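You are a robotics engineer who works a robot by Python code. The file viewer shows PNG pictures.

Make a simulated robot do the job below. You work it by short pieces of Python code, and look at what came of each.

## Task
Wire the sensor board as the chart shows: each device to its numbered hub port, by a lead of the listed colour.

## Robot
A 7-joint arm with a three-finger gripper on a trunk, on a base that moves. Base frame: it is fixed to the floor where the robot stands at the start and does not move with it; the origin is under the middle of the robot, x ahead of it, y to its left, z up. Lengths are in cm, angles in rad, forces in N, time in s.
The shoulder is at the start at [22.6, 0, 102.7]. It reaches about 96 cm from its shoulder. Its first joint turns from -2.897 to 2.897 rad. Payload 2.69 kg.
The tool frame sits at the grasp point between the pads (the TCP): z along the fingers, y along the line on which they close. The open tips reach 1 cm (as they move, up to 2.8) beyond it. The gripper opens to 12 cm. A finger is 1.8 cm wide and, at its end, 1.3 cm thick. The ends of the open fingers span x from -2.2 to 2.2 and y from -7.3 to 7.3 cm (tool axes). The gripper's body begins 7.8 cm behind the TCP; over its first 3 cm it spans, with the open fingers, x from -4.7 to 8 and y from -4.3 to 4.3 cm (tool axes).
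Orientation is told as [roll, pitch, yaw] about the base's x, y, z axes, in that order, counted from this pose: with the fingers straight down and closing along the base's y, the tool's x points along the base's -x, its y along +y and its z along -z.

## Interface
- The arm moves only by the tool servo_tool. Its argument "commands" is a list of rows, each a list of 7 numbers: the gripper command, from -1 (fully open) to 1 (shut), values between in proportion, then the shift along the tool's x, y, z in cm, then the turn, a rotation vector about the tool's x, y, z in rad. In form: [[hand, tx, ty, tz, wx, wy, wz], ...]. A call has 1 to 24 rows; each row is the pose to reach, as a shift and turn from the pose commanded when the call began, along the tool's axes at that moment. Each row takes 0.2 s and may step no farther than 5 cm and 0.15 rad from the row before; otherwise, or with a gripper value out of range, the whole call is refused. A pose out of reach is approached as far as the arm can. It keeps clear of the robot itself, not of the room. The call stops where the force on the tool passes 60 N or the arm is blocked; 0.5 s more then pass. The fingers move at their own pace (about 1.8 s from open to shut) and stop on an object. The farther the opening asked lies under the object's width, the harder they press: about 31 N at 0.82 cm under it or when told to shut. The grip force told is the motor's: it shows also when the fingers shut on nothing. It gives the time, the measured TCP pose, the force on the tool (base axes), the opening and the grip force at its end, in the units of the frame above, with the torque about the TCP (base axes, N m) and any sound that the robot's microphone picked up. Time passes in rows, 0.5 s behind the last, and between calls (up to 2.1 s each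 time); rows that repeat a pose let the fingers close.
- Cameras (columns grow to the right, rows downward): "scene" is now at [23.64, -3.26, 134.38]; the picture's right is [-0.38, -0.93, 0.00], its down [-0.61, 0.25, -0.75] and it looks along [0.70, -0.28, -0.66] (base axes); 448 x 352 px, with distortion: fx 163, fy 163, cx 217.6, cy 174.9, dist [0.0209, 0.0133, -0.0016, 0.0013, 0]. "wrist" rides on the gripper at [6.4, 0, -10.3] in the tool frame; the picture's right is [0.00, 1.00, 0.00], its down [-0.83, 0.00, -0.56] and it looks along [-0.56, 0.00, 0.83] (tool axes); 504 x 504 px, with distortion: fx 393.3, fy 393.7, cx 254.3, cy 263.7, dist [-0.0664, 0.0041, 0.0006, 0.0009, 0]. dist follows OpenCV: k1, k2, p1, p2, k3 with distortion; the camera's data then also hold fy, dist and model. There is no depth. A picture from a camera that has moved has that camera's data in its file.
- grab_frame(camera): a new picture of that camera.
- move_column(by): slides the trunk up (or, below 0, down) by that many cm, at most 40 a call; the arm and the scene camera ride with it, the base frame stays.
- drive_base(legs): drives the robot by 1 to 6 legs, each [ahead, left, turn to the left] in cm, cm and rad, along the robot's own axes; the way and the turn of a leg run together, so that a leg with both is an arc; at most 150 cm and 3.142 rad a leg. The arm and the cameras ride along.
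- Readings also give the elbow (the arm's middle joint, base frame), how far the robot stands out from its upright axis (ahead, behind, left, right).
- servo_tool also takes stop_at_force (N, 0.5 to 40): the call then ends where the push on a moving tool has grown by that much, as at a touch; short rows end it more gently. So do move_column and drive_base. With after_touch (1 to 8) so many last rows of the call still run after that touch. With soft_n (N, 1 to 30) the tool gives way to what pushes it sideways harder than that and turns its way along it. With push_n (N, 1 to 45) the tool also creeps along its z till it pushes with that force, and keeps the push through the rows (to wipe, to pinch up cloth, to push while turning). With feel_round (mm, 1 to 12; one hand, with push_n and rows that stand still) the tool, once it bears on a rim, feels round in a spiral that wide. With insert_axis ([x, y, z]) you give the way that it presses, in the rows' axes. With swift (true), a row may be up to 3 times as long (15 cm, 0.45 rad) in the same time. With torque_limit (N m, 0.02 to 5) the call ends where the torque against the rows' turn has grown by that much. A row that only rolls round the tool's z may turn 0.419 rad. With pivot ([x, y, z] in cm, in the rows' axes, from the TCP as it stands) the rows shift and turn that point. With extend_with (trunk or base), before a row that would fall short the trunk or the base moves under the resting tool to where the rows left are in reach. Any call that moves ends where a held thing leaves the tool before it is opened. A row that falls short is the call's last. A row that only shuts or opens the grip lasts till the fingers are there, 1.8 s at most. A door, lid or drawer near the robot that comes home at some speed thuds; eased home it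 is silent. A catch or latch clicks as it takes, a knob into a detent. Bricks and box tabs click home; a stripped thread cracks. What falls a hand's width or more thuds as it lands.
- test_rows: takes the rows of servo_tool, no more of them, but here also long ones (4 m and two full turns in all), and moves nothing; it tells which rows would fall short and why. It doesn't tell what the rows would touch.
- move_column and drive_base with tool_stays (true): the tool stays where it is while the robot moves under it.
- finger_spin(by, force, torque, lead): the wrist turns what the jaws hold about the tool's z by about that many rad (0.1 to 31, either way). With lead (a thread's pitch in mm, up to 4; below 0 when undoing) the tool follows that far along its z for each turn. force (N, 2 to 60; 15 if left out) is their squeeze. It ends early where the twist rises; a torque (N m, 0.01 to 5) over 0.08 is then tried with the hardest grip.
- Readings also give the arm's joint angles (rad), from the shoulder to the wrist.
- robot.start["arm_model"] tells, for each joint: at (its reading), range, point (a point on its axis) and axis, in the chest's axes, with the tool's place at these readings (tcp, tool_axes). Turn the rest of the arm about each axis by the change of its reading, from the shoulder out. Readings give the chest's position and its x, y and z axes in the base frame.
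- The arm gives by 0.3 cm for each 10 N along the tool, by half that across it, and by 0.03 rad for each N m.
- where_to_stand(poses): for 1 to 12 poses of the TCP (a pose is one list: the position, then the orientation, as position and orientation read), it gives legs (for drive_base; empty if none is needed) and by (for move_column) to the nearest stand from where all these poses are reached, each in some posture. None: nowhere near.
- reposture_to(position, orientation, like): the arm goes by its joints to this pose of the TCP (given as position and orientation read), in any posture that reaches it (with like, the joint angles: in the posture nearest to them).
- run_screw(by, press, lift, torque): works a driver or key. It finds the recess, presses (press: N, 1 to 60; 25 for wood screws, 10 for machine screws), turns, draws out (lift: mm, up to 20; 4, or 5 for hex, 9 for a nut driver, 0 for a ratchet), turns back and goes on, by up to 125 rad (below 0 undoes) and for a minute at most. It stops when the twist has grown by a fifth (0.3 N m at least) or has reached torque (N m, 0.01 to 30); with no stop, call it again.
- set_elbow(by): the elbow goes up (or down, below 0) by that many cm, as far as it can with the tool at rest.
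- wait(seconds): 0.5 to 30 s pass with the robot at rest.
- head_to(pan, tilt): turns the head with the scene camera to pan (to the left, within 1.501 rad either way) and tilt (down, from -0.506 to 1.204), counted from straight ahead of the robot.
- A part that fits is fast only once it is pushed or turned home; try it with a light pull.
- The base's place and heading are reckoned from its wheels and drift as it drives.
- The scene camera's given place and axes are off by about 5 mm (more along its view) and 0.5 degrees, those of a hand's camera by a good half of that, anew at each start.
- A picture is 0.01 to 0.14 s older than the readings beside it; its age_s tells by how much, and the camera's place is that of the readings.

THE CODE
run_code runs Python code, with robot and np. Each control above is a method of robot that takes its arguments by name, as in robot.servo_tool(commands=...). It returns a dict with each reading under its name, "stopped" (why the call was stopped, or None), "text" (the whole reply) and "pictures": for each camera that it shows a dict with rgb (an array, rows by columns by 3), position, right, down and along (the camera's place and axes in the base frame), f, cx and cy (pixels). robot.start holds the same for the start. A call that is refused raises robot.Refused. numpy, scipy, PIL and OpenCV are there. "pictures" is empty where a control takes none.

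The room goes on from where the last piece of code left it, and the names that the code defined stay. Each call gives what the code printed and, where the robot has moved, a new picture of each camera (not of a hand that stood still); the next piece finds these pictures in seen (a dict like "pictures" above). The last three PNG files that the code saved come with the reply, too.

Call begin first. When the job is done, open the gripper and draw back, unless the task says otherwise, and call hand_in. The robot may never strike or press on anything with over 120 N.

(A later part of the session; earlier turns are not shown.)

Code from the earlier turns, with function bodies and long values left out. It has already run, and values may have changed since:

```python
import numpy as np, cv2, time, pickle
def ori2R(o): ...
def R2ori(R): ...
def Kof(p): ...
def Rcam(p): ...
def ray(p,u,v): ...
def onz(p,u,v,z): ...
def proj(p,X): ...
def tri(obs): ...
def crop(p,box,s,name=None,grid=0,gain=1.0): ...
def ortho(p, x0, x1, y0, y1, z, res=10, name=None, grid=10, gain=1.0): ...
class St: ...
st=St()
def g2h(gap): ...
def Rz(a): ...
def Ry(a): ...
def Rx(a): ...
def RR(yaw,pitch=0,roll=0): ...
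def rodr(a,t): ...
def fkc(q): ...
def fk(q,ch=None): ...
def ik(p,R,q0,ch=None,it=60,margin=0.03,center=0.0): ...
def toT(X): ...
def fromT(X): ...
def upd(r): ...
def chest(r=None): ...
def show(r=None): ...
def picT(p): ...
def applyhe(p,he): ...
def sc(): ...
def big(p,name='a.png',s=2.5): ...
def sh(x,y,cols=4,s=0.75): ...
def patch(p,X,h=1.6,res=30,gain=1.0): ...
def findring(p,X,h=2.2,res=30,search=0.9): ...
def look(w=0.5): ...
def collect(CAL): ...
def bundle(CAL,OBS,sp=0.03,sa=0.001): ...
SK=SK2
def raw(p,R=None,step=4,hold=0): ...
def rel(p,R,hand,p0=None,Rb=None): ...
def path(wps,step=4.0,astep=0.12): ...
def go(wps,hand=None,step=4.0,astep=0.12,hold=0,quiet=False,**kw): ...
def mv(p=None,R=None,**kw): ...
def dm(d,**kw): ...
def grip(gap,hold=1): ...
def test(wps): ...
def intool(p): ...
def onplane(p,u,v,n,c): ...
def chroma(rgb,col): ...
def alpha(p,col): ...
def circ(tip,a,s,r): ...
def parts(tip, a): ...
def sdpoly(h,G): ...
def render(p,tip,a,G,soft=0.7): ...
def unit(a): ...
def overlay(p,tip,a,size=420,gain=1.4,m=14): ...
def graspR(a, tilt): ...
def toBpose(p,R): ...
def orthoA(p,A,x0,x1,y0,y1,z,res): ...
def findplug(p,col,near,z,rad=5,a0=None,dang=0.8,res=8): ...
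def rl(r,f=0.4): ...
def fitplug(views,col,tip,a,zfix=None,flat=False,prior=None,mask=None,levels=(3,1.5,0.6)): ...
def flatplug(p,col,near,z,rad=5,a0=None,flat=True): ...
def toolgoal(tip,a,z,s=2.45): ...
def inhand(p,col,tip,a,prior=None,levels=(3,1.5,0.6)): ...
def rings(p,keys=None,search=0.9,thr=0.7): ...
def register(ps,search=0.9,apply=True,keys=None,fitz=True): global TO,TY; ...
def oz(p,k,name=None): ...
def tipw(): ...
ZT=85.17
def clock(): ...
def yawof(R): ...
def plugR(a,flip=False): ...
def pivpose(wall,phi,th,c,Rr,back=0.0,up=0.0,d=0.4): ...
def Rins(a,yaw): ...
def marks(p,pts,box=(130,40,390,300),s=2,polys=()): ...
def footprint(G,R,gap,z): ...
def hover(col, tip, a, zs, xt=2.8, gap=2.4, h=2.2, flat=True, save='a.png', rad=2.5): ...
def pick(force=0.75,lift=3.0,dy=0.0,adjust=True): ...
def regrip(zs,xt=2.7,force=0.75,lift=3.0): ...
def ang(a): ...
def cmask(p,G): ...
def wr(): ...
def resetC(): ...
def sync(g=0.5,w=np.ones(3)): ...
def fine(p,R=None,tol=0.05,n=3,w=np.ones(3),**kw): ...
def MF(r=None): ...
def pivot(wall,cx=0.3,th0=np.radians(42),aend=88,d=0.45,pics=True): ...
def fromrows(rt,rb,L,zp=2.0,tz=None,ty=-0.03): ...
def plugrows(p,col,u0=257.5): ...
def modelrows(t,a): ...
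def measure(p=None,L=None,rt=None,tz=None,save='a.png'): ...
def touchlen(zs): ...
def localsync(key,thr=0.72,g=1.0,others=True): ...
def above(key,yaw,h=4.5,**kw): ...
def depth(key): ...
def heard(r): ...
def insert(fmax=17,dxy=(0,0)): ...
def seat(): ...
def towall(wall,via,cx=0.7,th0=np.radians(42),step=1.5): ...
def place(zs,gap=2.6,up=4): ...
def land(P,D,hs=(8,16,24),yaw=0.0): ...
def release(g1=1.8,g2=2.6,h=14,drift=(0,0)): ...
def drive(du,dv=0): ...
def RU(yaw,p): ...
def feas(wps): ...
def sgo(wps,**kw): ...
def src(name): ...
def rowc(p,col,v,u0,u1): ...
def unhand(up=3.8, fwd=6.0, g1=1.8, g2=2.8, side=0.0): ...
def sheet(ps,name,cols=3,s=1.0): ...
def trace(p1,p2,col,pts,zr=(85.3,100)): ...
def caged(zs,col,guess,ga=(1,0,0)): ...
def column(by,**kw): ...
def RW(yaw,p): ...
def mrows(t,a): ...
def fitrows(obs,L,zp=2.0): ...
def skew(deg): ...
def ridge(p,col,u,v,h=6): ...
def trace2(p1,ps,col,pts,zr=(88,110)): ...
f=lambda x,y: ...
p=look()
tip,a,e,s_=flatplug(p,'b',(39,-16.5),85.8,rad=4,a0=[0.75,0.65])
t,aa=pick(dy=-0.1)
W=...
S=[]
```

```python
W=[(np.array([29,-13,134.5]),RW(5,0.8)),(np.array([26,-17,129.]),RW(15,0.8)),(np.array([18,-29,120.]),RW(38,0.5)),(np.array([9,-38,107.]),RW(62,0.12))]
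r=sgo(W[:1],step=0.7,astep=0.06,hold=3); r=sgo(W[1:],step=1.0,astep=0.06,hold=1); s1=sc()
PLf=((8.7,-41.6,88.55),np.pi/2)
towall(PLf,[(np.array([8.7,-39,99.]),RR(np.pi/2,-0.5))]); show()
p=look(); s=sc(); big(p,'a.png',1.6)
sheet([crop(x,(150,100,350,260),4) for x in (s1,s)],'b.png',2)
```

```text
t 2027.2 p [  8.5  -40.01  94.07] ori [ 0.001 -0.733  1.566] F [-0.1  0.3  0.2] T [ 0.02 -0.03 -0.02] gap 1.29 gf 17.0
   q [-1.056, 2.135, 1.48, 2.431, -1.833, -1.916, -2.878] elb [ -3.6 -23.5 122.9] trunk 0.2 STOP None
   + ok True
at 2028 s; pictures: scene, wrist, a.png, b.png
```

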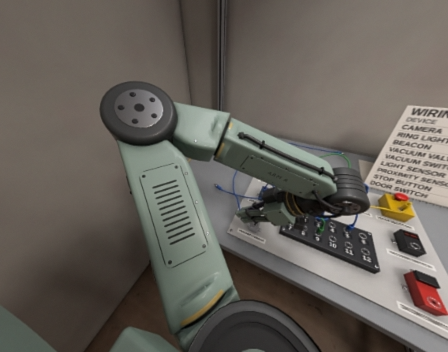

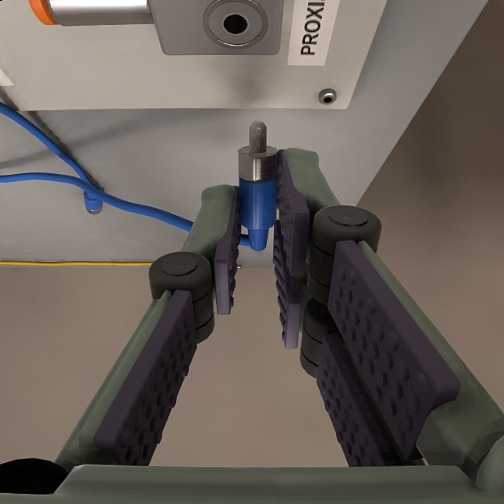

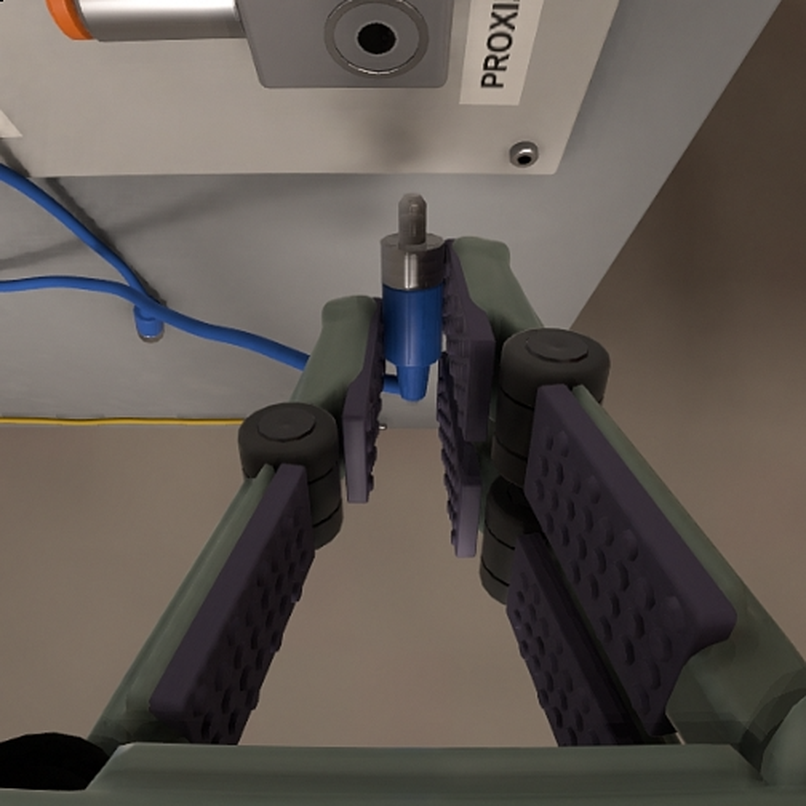

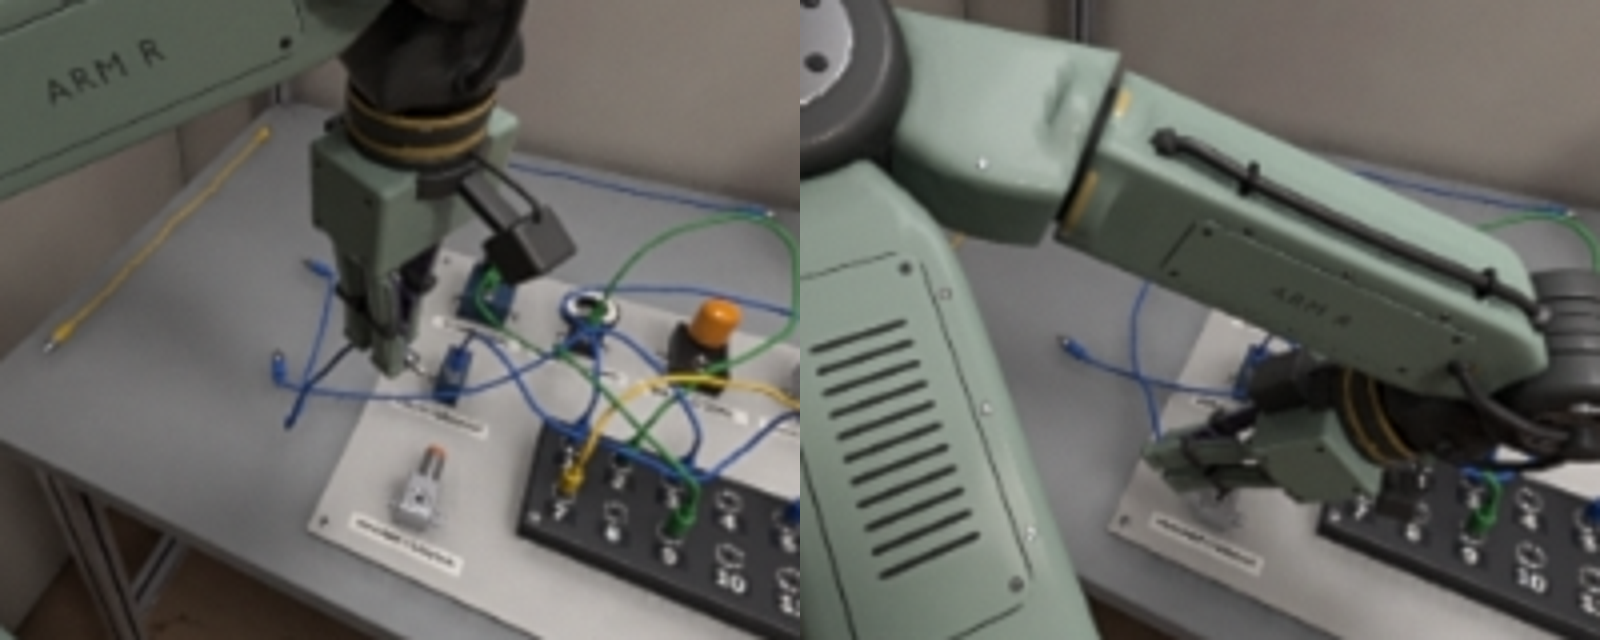

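```python
e1,e2=onz(p,164,54,88.55),onz(p,278,54.5,88.55); print(e1.round(2),e2.round(2))
Wl=((e2[0]+0.9,(e1[1]+e2[1])/2,88.55),np.pi/2)
seq=pivot(Wl,aend=85); show()
if seq:
    st.L-=0.12; sheet(seq,'b.png',3,0.8); p=look(); crop(p,(232,150,286,240),9,'a.png',grid=5,gain=1.4)
```

```text
[ 11.38 -41.73  88.55] [  7.91 -41.68  88.55]
   piv 0.2 F [-0.4  5.9  1.4] gap 1.32
   piv 0.45 F [-1.5  6.2  0.1] gap 1.26
   piv 0.72 F [ 0.1  4.8 -0.1] gap 1.26
   piv 1.0 F [-0.8  5.5 -0.8] gap 1.26
t 2040.4 p [  8.72 -40.12  94.62] ori [ 0.    -0.087  1.575] F [-0.  -0.7  0. ] T [0.02 0.02 0.  ] gap 1.26 gf 17.7
   q [-1.431, 1.81, 1.185, 2.358, -1.963, -1.735, -2.553] elb [-13.6 -14.2 113.4] trunk 0.2 STOP None
   + ok True
at 2041 s; pictures: scene, wrist, b.png, a.png
```

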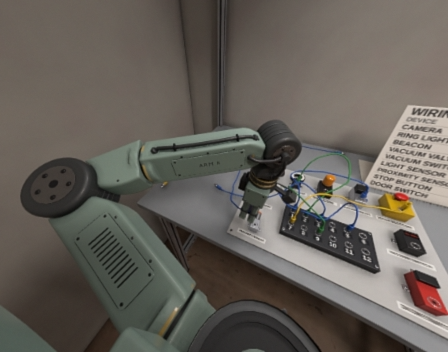

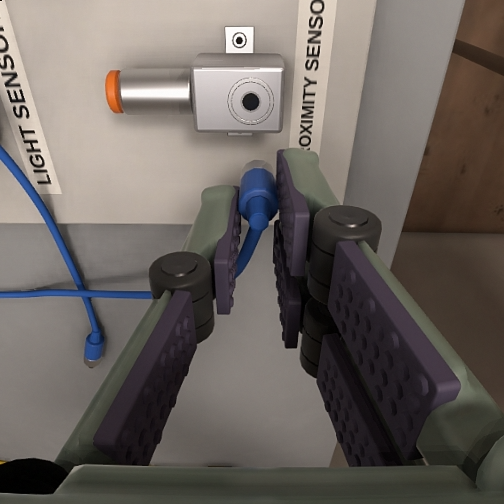

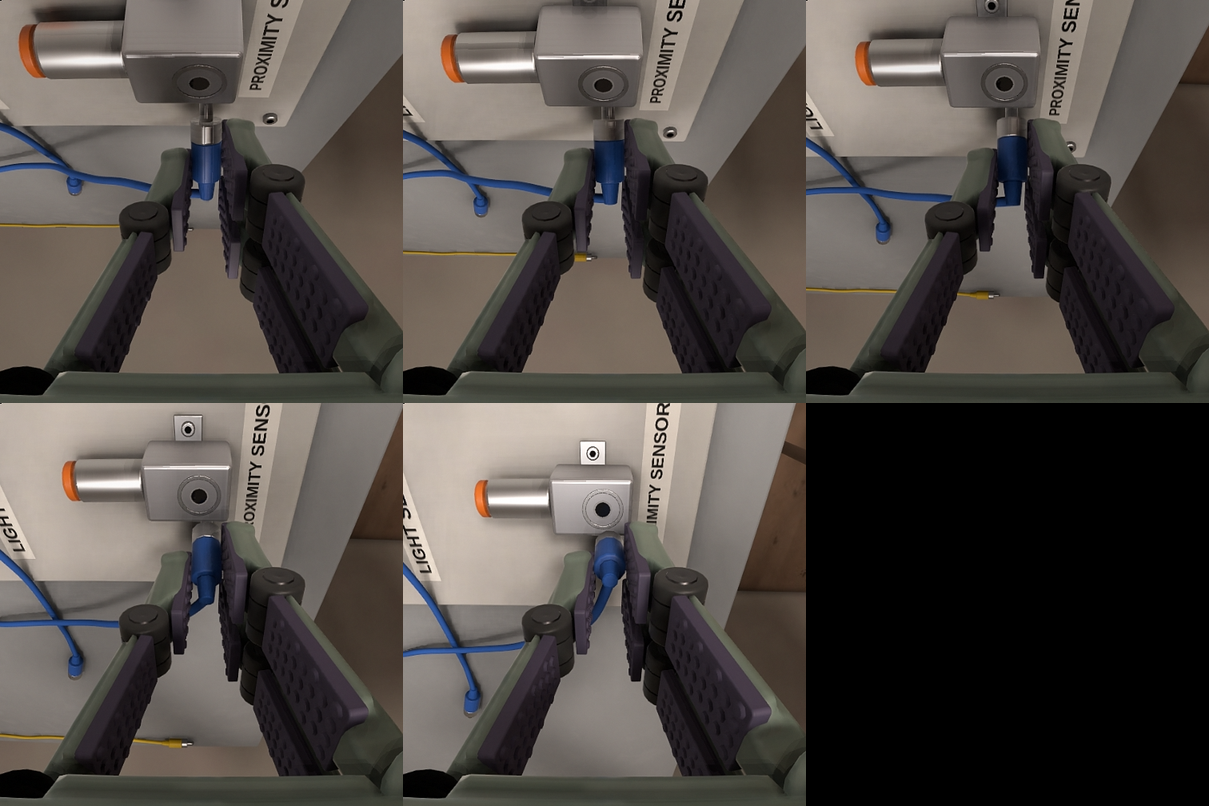

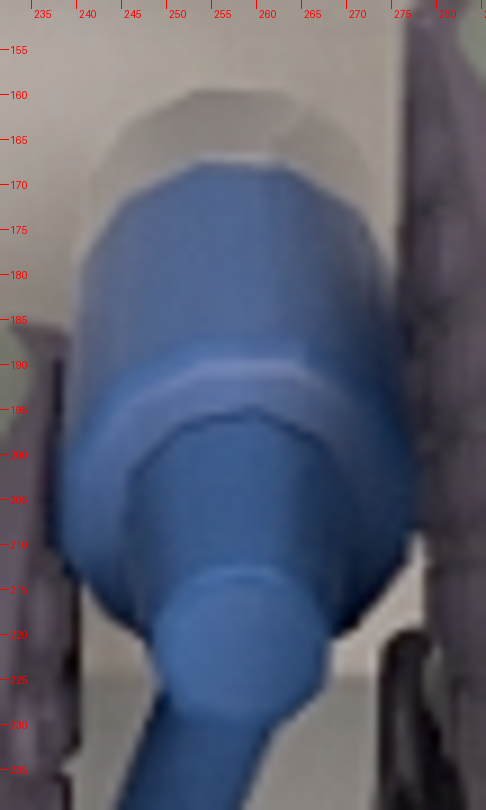

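```python
st.H=fitrows([159.3,167.3,np.nan,195,212.5,230],st.L); S=[]
r=sgo([(np.array([9,-38,104.]),RW(85,0.05)),(np.array([17,-28,120.]),RW(60,0.5)),(np.array([27,-19,135.]),RW(30,0.8))],step=1.0,astep=0.06,hold=2); S.append(sc())
r=sgo([(np.array([27,-19,136.]),RW(-60,0.8))],step=1.0,astep=0.06)
r=sgo([(np.array([28,-19,136.]),RW(-155,0.8))],step=1.0,astep=0.06,hold=4); S.append(sc()); show()
sheet([crop(x,(150,40,350,240),4,grid=20) for x in S],'b.png',2)
```

```text
fitrows tip [ 0.81 -0.01  4.43] ang 90.6 pivot 0.83 res [ 0.2 -0.3  0.1 -0.2  0.2]
t 2067.5 p [ 27.88 -18.92 135.91] ori [ 0.412  0.712 -2.551] F [0.3 0.2 0.1] T [ 0.01 -0.01 -0.01] gap 1.33 gf 16.9
   q [-1.215, 2.03, 0.656, 1.077, -1.571, -1.759, 2.632] elb [ -8.9 -19.6 122.1] trunk 0.2 STOP None
   + mean force [0.11, 0.3, -0.23]
   + ok True
at 2068 s; pictures: scene, wrist, b.png
```

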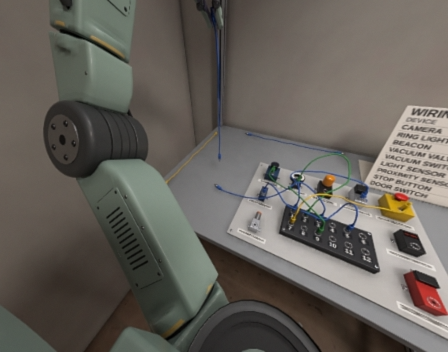

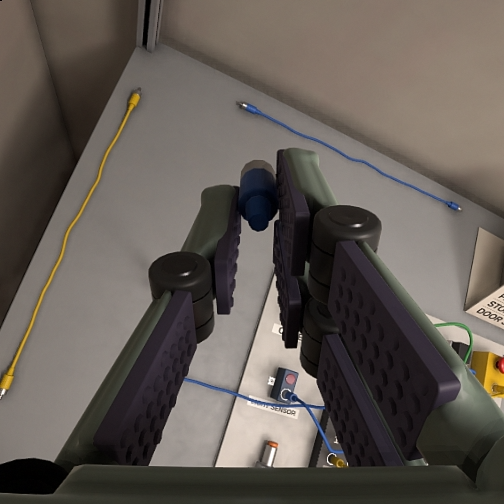

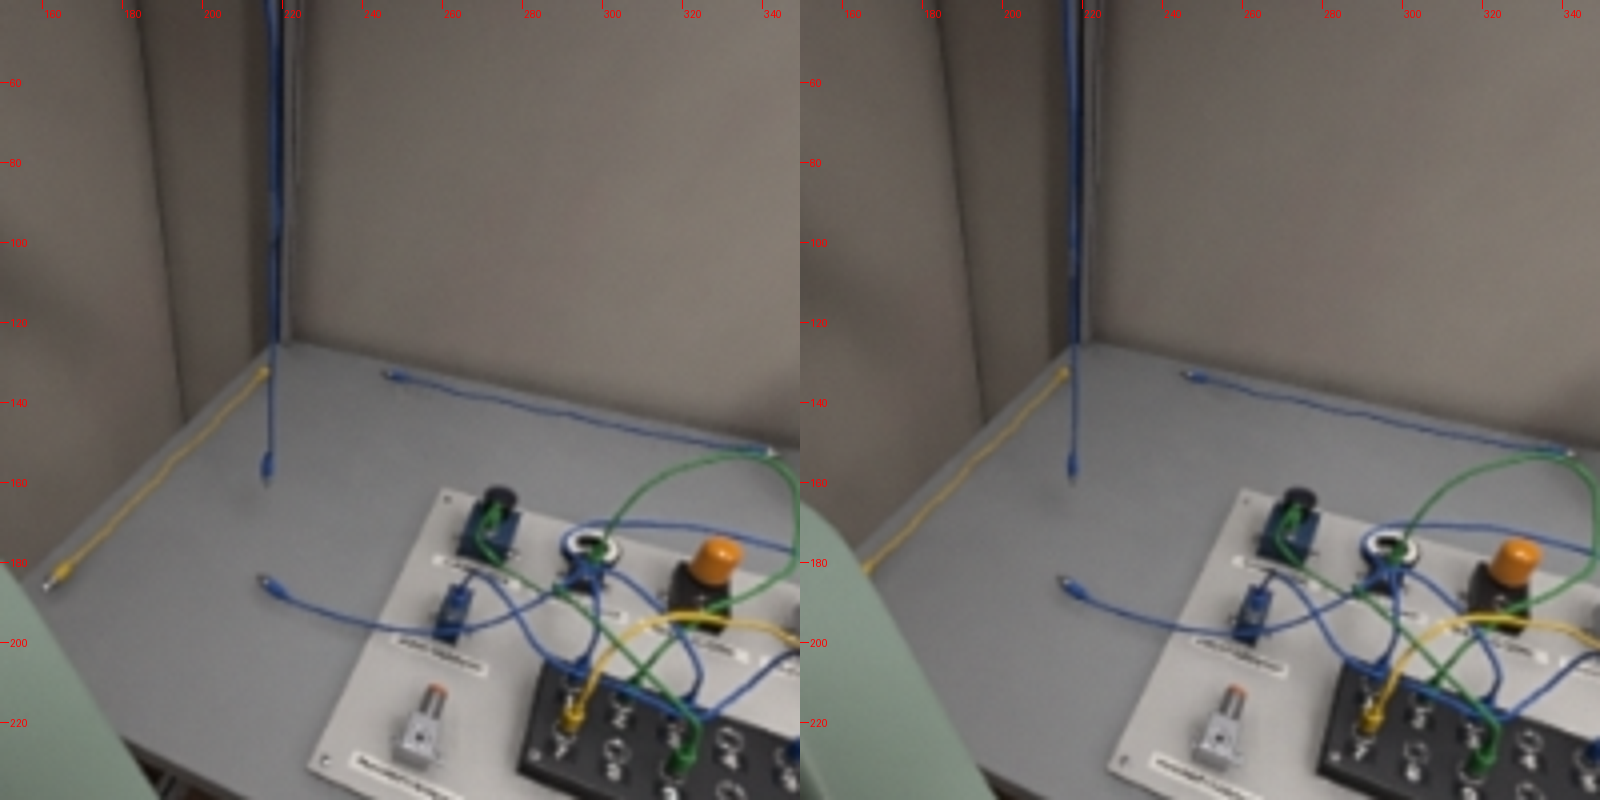

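```python
S=[]
W=[(np.array([28,-21,131.]),RW(-157,0.8)),(np.array([27,-34,126.]),RW(-175,0.65)),(np.array([27,-48,118.]),RW(-190,0.45)),(np.array([28,-58,111.]),RW(-195,0.2)),(np.array([32,-62,106.]),RW(-195,0.05))]
test(W)
r=sgo(W[:3],step=1.0,astep=0.06,hold=1); S.append(sc())
r=sgo(W[3:],step=0.5,astep=0.05,stop_at_force=4.5,hold=2); S.append(sc()); show(); p=look()
sheet([crop(x,(180,100,400,260),3.6) for x in S],'b.png',2); big(p,'a.png',1.8); crop(p,(232,150,286,240),9,'c.png',grid=5,gain=1.4)
```

```text
every row is in reach
t 2088.8 p [ 31.92 -61.96 105.93] ori [-0.009  0.05   2.882] F [ 0.5 -0.2 -1.3] T [0.01 0.04 0.  ] gap 1.33 gf 17.2
   q [-0.48, 1.899, 1.26, 1.396, -1.815, -1.887, 2.407] elb [  9.8 -35.5 116.1] trunk 0.2 STOP None
   + mean force [0.15, 0.06, -0.04]
   + ok True
at 2089 s; pictures: scene, wrist, b.png, a.png, c.png
```

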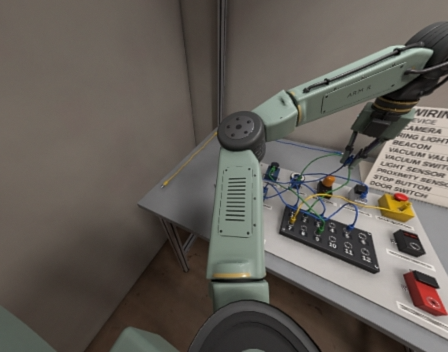

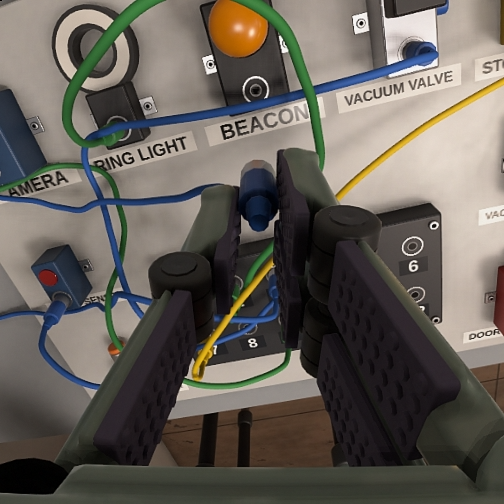

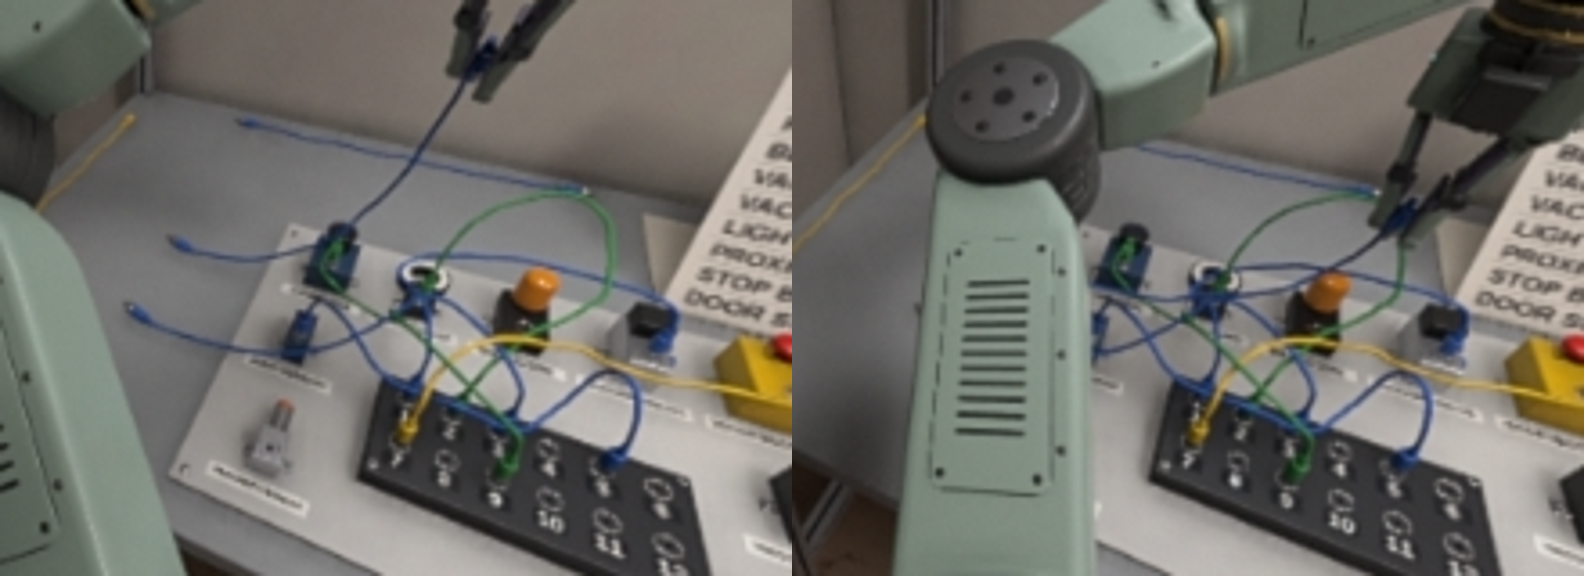

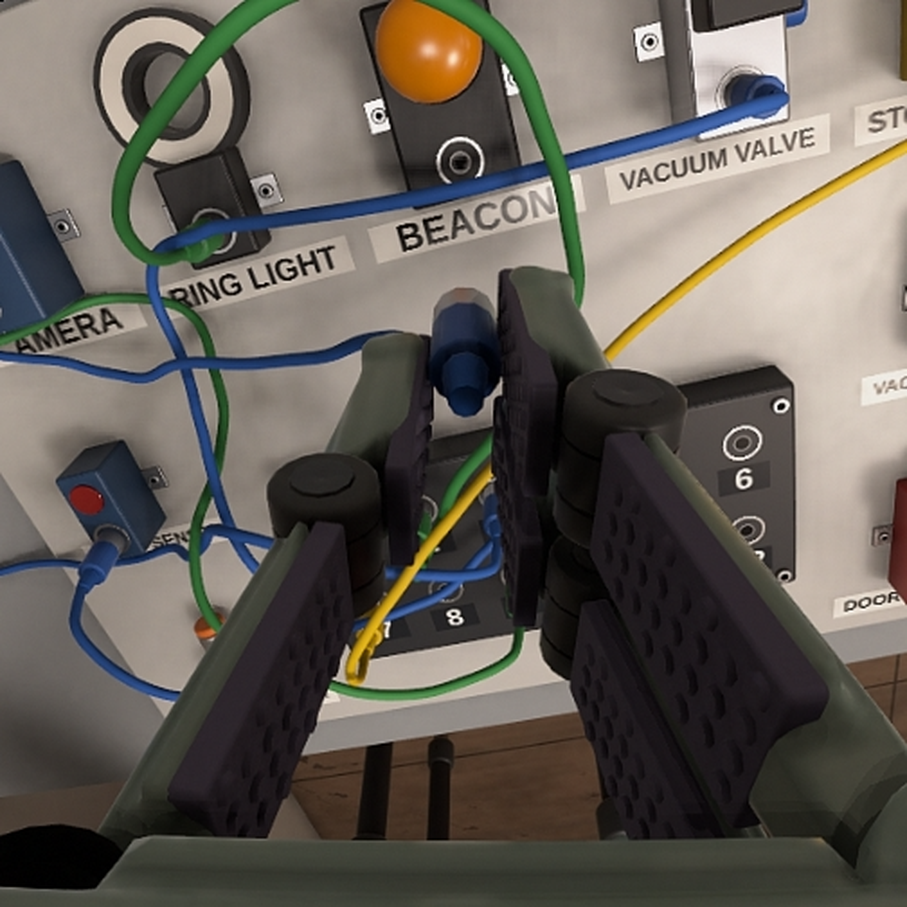

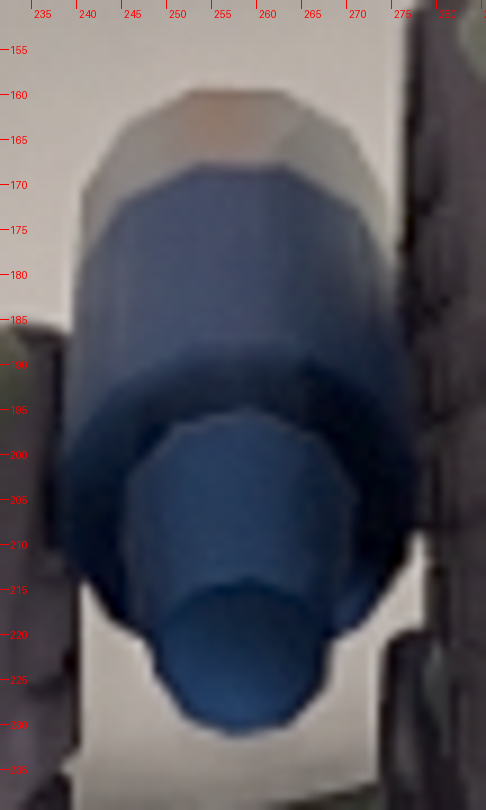

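```python
st.H=fitrows([159.3,167.6,np.nan,195,213.5,231],st.L)
Y=np.radians(-195); Rg=Rins(st.H[1],Y); G=SK['beacon']-Rg@st.H[0]; print(G.round(2)); Pp=[]
print(rings(p,['beacon'],0.6))
for d in ([-1.3,1.6,11],[-1.3,1.6,6.5],[-1.2,1.0,3.0],[-0.6,0.2,2.6]):
    r=sgo([(G+d,Rg)],step=0.4,astep=0.05,stop_at_force=4.5,hold=2); Pp.append(look()); print(MF().round(1))
    if not r['ok']: break
show(); s=sc(); sheet(Pp,'a.png',2,1.3); crop(s,(270,120,390,240),7,'b.png',gain=1.2)
```

```text
fitrows tip [ 0.82 -0.01  4.43] ang 90.2 pivot 0.83 res [ 0.1 -0.4  0.7 -0.3 -0.1]
[ 33.48 -62.17  92.77]
{'beacon': (array([ 34.387, -62.434,  88.345]), np.float64(0.7501103133870883))}
[-0.3 -0.4 -0.5]
[-0.1 -0.2 -0.5]
[-0.2 -0.1  0.1]
[-0.2  0.2 -0.1]
t 2100.0 p [ 32.97 -61.98  95.32] ori [-0.001  0.007  2.88 ] F [-0.3 -1.   1. ] T [ 0.04 -0.    0.02] gap 1.33 gf 17.5
   q [-0.503, 1.759, 1.377, 1.491, -1.74, -1.772, 2.389] elb [ 11.2 -34.2 110.7] trunk 0.2 STOP None
   + mean force [-0.15, 0.22, -0.09]
at 2100 s; pictures: scene, wrist, a.png, b.png
```

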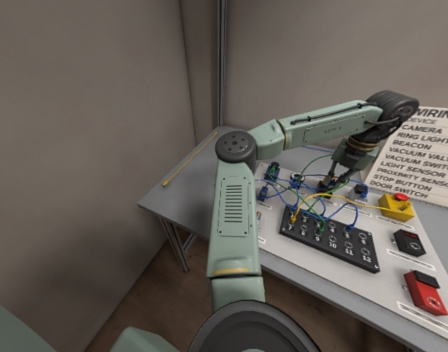

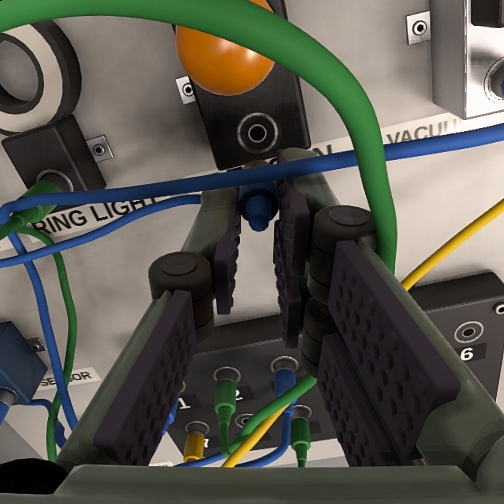

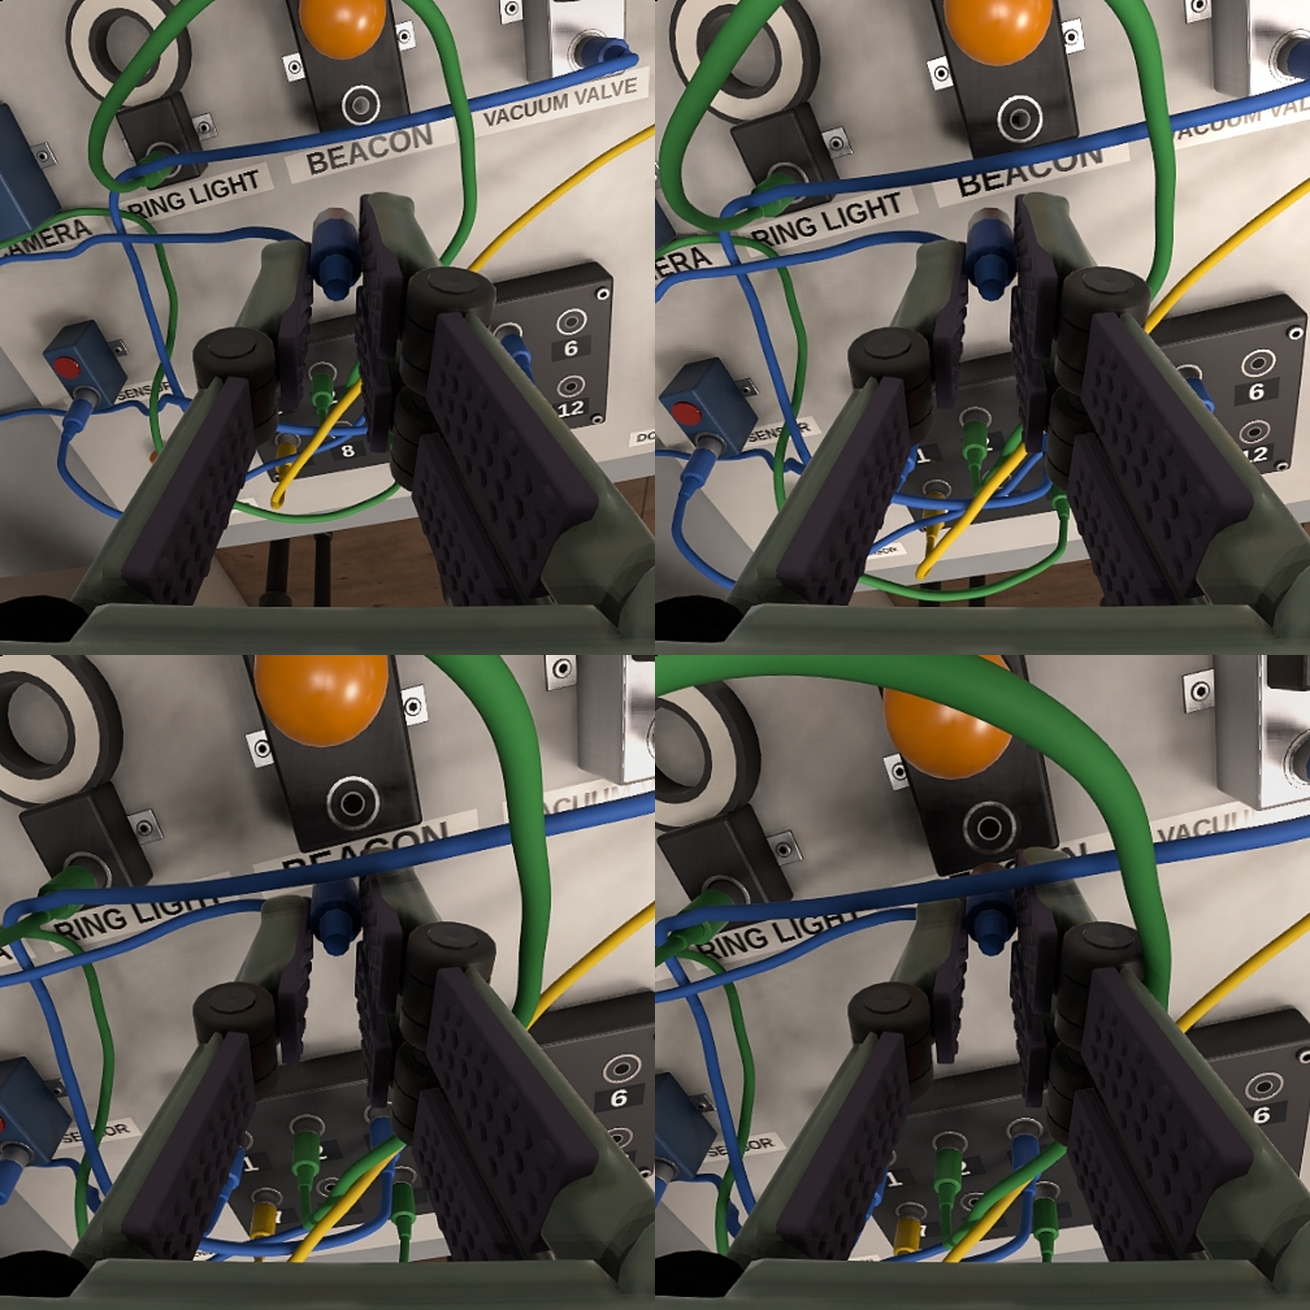

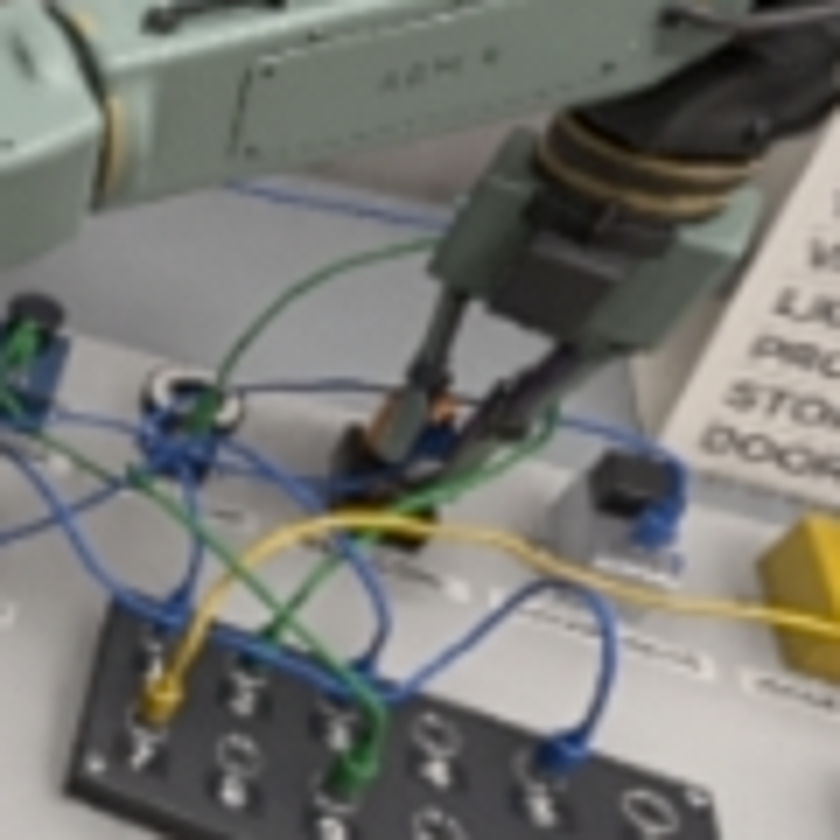

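```python
localsync('beacon',thr=0.6,g=0.8)
r=above('beacon',Y,h=2.4,step=0.3,stop_at_force=4.5); print(r['ok'],MF().round(1)); pa=st.pic
if r['ok']:
    ok=insert(); show()
    if ok: print(seat())
    sheet([crop(pa,(130,20,370,280),2.3,gain=1.3),crop(st.pre,(190,100,330,280),3.33,gain=1.3),crop(st.post,(190,100,330,280),3.33,gain=1.3)],'a.png',3)
```

```text
rings {'beacon': np.float64(0.86)} off [0.14 0.01 0.  ] corr [-0.05 -0.02 -0.05]
   rings {'beacon': np.float64(0.81)} off [ 0.1 -0.   0. ] corr [0.06 0.07 0.07]
   rings {'beacon': np.float64(0.85)} off [ 0.08 -0.12  0.  ] corr [ 0.05 -0.06 -0.04]
True [-0.2  0.6 -0.1]
   no ring seen
   SOUND heard snap
   depth,Fz,Fxy [(-0.22, 0.1, 0.3), (-0.03, 1.0, 1.4), (0.06, 2.7, 1.3), (0.03, 4.6, 0.4), (0.2, 6.0, 1.7), (0.24, 7.3, 1.9), (0.39, 9.6, 1.3), (0.54, 9.2, 0.5), (0.69, 10.1, 2.9)] snap True
t 2112.4 p [ 33.44 -62.2   92.07] ori [-0.005  0.006  2.879] F [ 1.6  2.  11. ] T [ 0.01 -0.2   0.04] gap 1.28 gf 17.0
   q [-0.497, 1.726, 1.421, 1.494, -1.709, -1.73, 2.393] elb [ 11.5 -34.2 109.4] trunk 0.2 STOP None
   + mean force [2.82, 0.55, 10.14]
   + heard snap
   + ok True
   pressed [ 1.9 -0.7 14.8] depth 0.76
   pulled [ 2.1  0.5 -6.1] depth 0.8
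True
at 2120 s; pictures: scene, wrist, a.png
```

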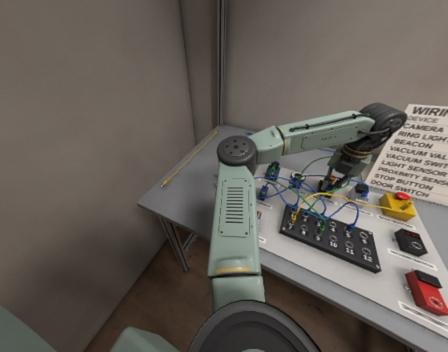

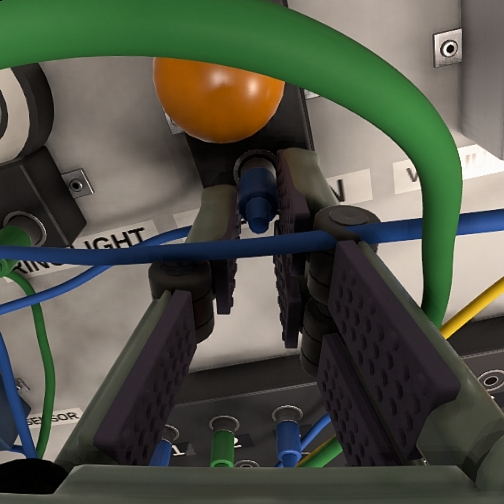

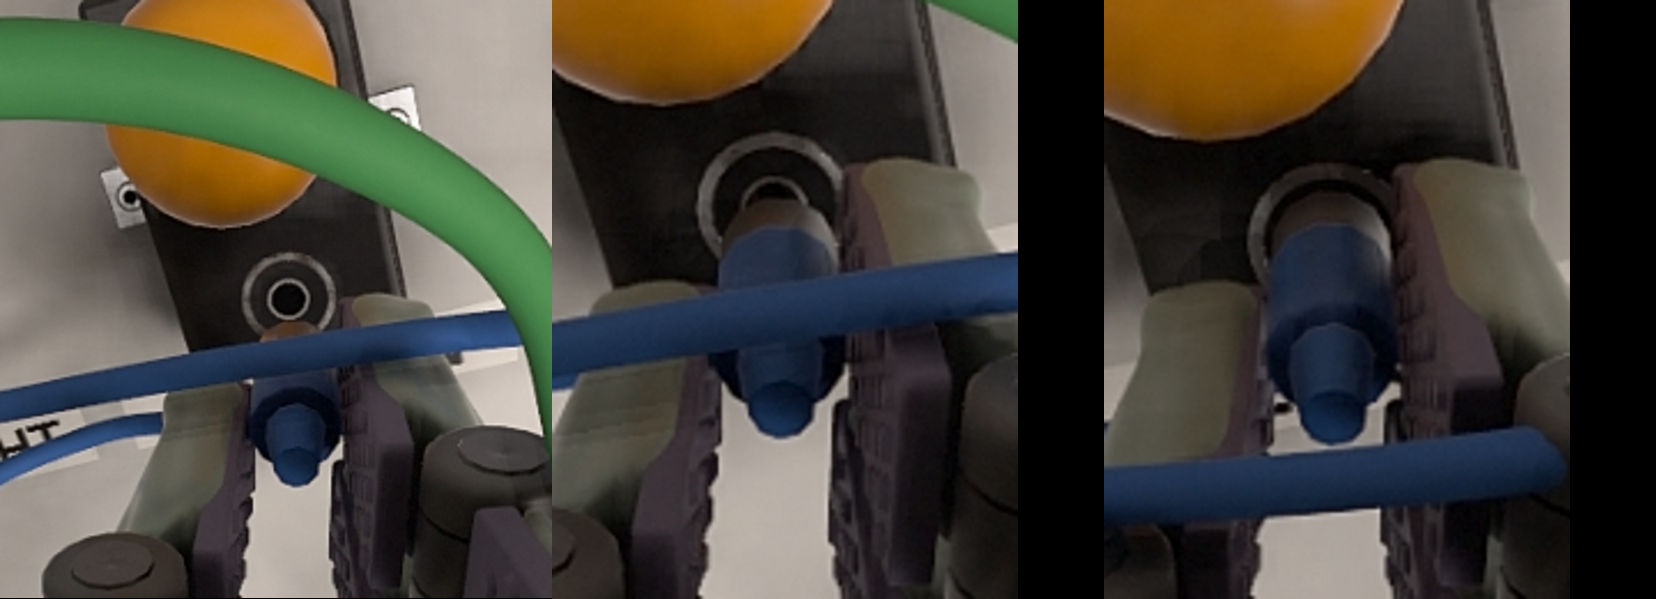

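```python
grip(1.75,hold=1); Pp=[]
for d in ([-0.8,0,0.9],[-0.8,0.3,2.5],[0,0.8,4],[0,0,7]):
    r=dm(d,step=0.25 if d[2]<5 else 0.4,stop_at_force=4,hold=2); Pp.append(look()); print(r['ok'],MF().round(1))
    if not r['ok']: break
sheet(Pp,'a.png',2,1.3); s=sc(); crop(s,(180,110,400,260),5,'b.png')
```

```text
True [ 0.3 -0.1 -0.1]
True [-0.   0.  -0.3]
True [-0.1  0.2  0.2]
True [-0.3  0.3  0.1]
at 2137 s; pictures: scene, wrist, a.png, b.png
```

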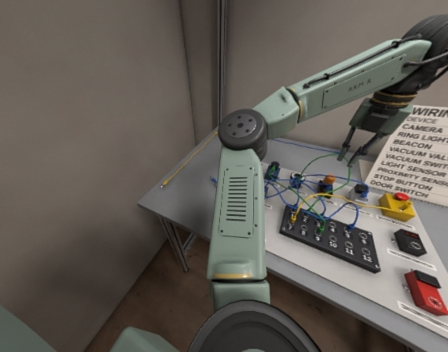

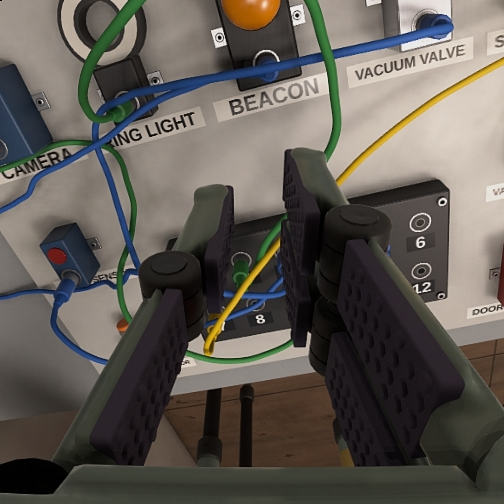

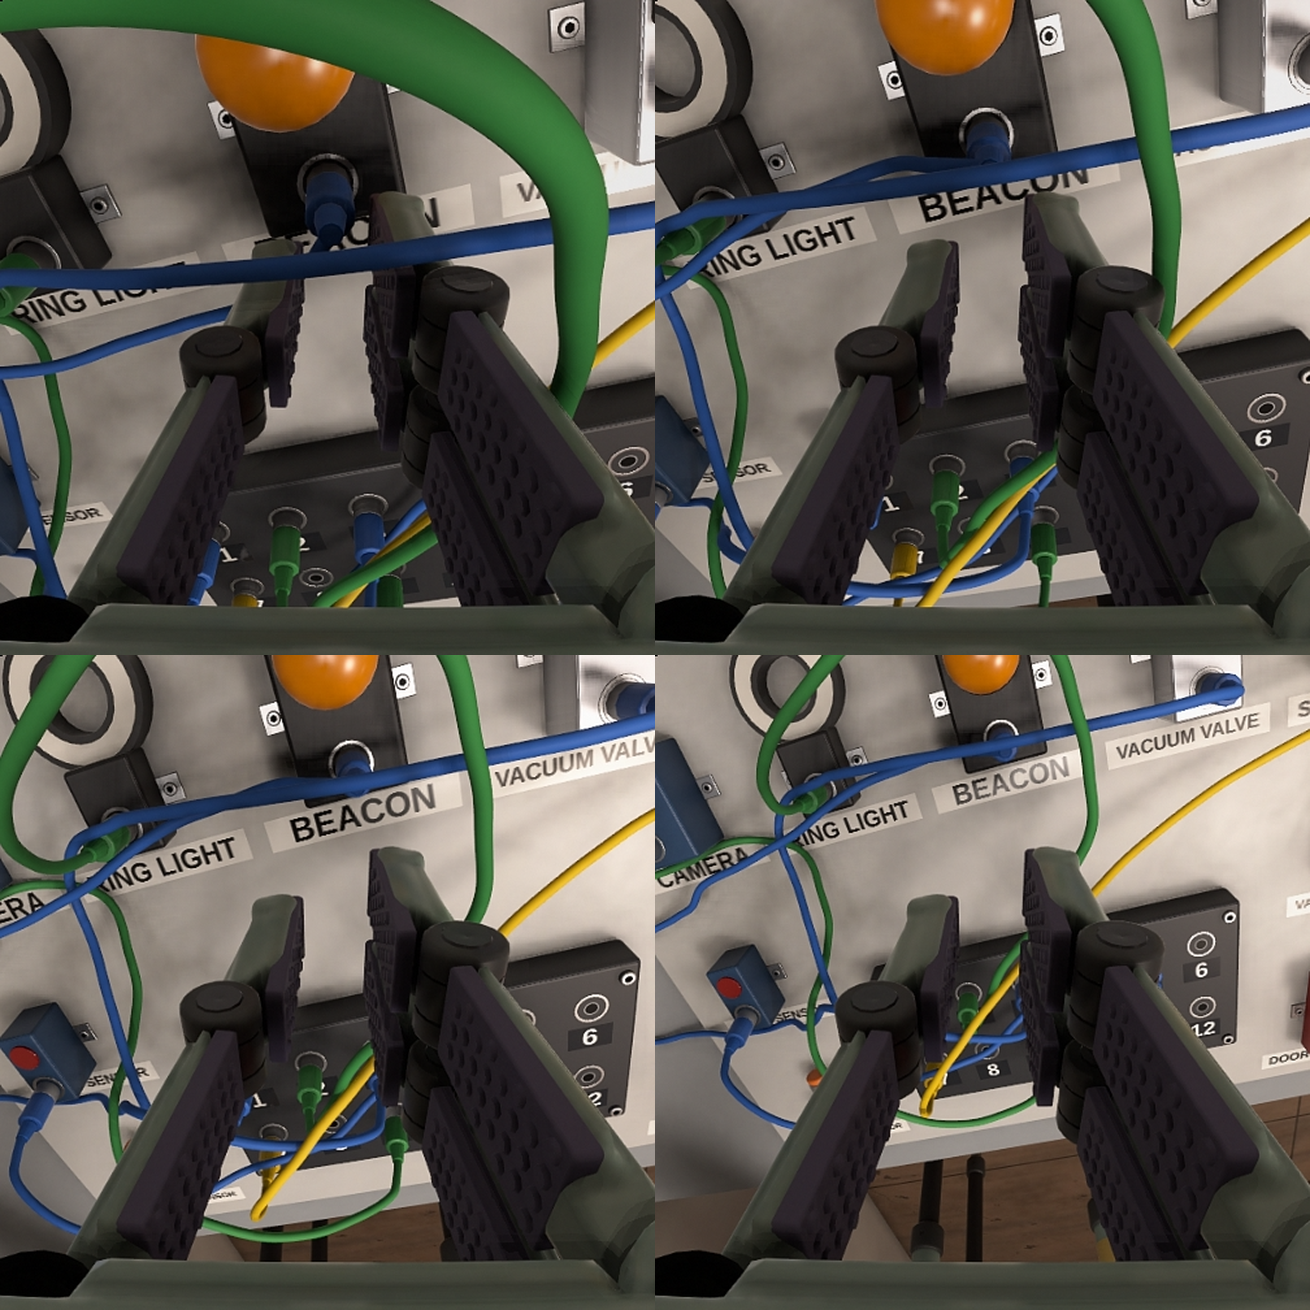

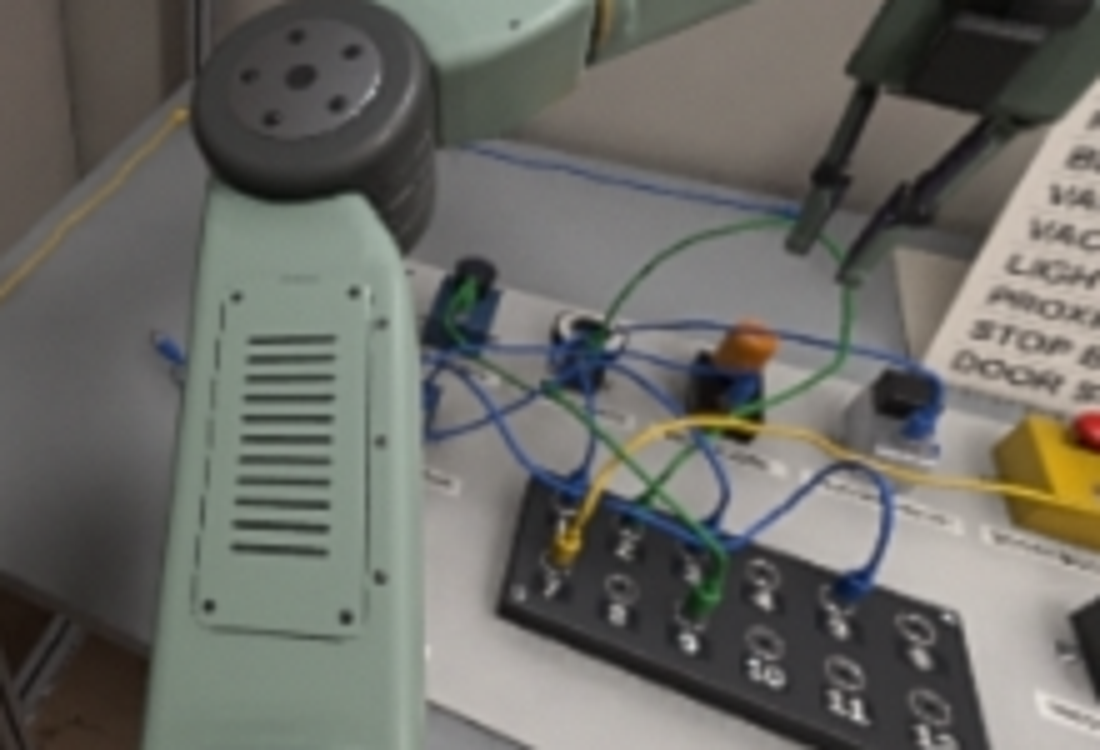

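```python
r=sgo([(np.array([27,-48,112.]),RW(-150,0.2)),(np.array([24,-33,107.]),RW(-95,0.05))],step=2,hold=2,hand=g2h(10)); pa=look()
r=sgo([(np.array([24,-25,101.]),RW(-95,0))],step=2,hold=2); pb=look(); s=sc(); show()
sheet([pa,pb],'a.png',2,1.5); crop(s,(170,120,370,260),5,'b.png')
```

```text
t 2143.0 p [ 23.75 -24.7  101.24] ori [ 0.001  0.    -1.662] F [ 0.6 -0.2 -0.4] T [ 0.01 -0.03  0.  ] gap 9.96 gf 0.0
   q [-1.316, 1.852, 1.279, 1.606, -1.871, -1.84, 1.299] elb [ -9.9 -15.5 113.8] trunk 0.6 STOP None
   + mean force [-0.15, 0.25, 0.14]
at 2143 s; pictures: scene, wrist, a.png, b.png
```

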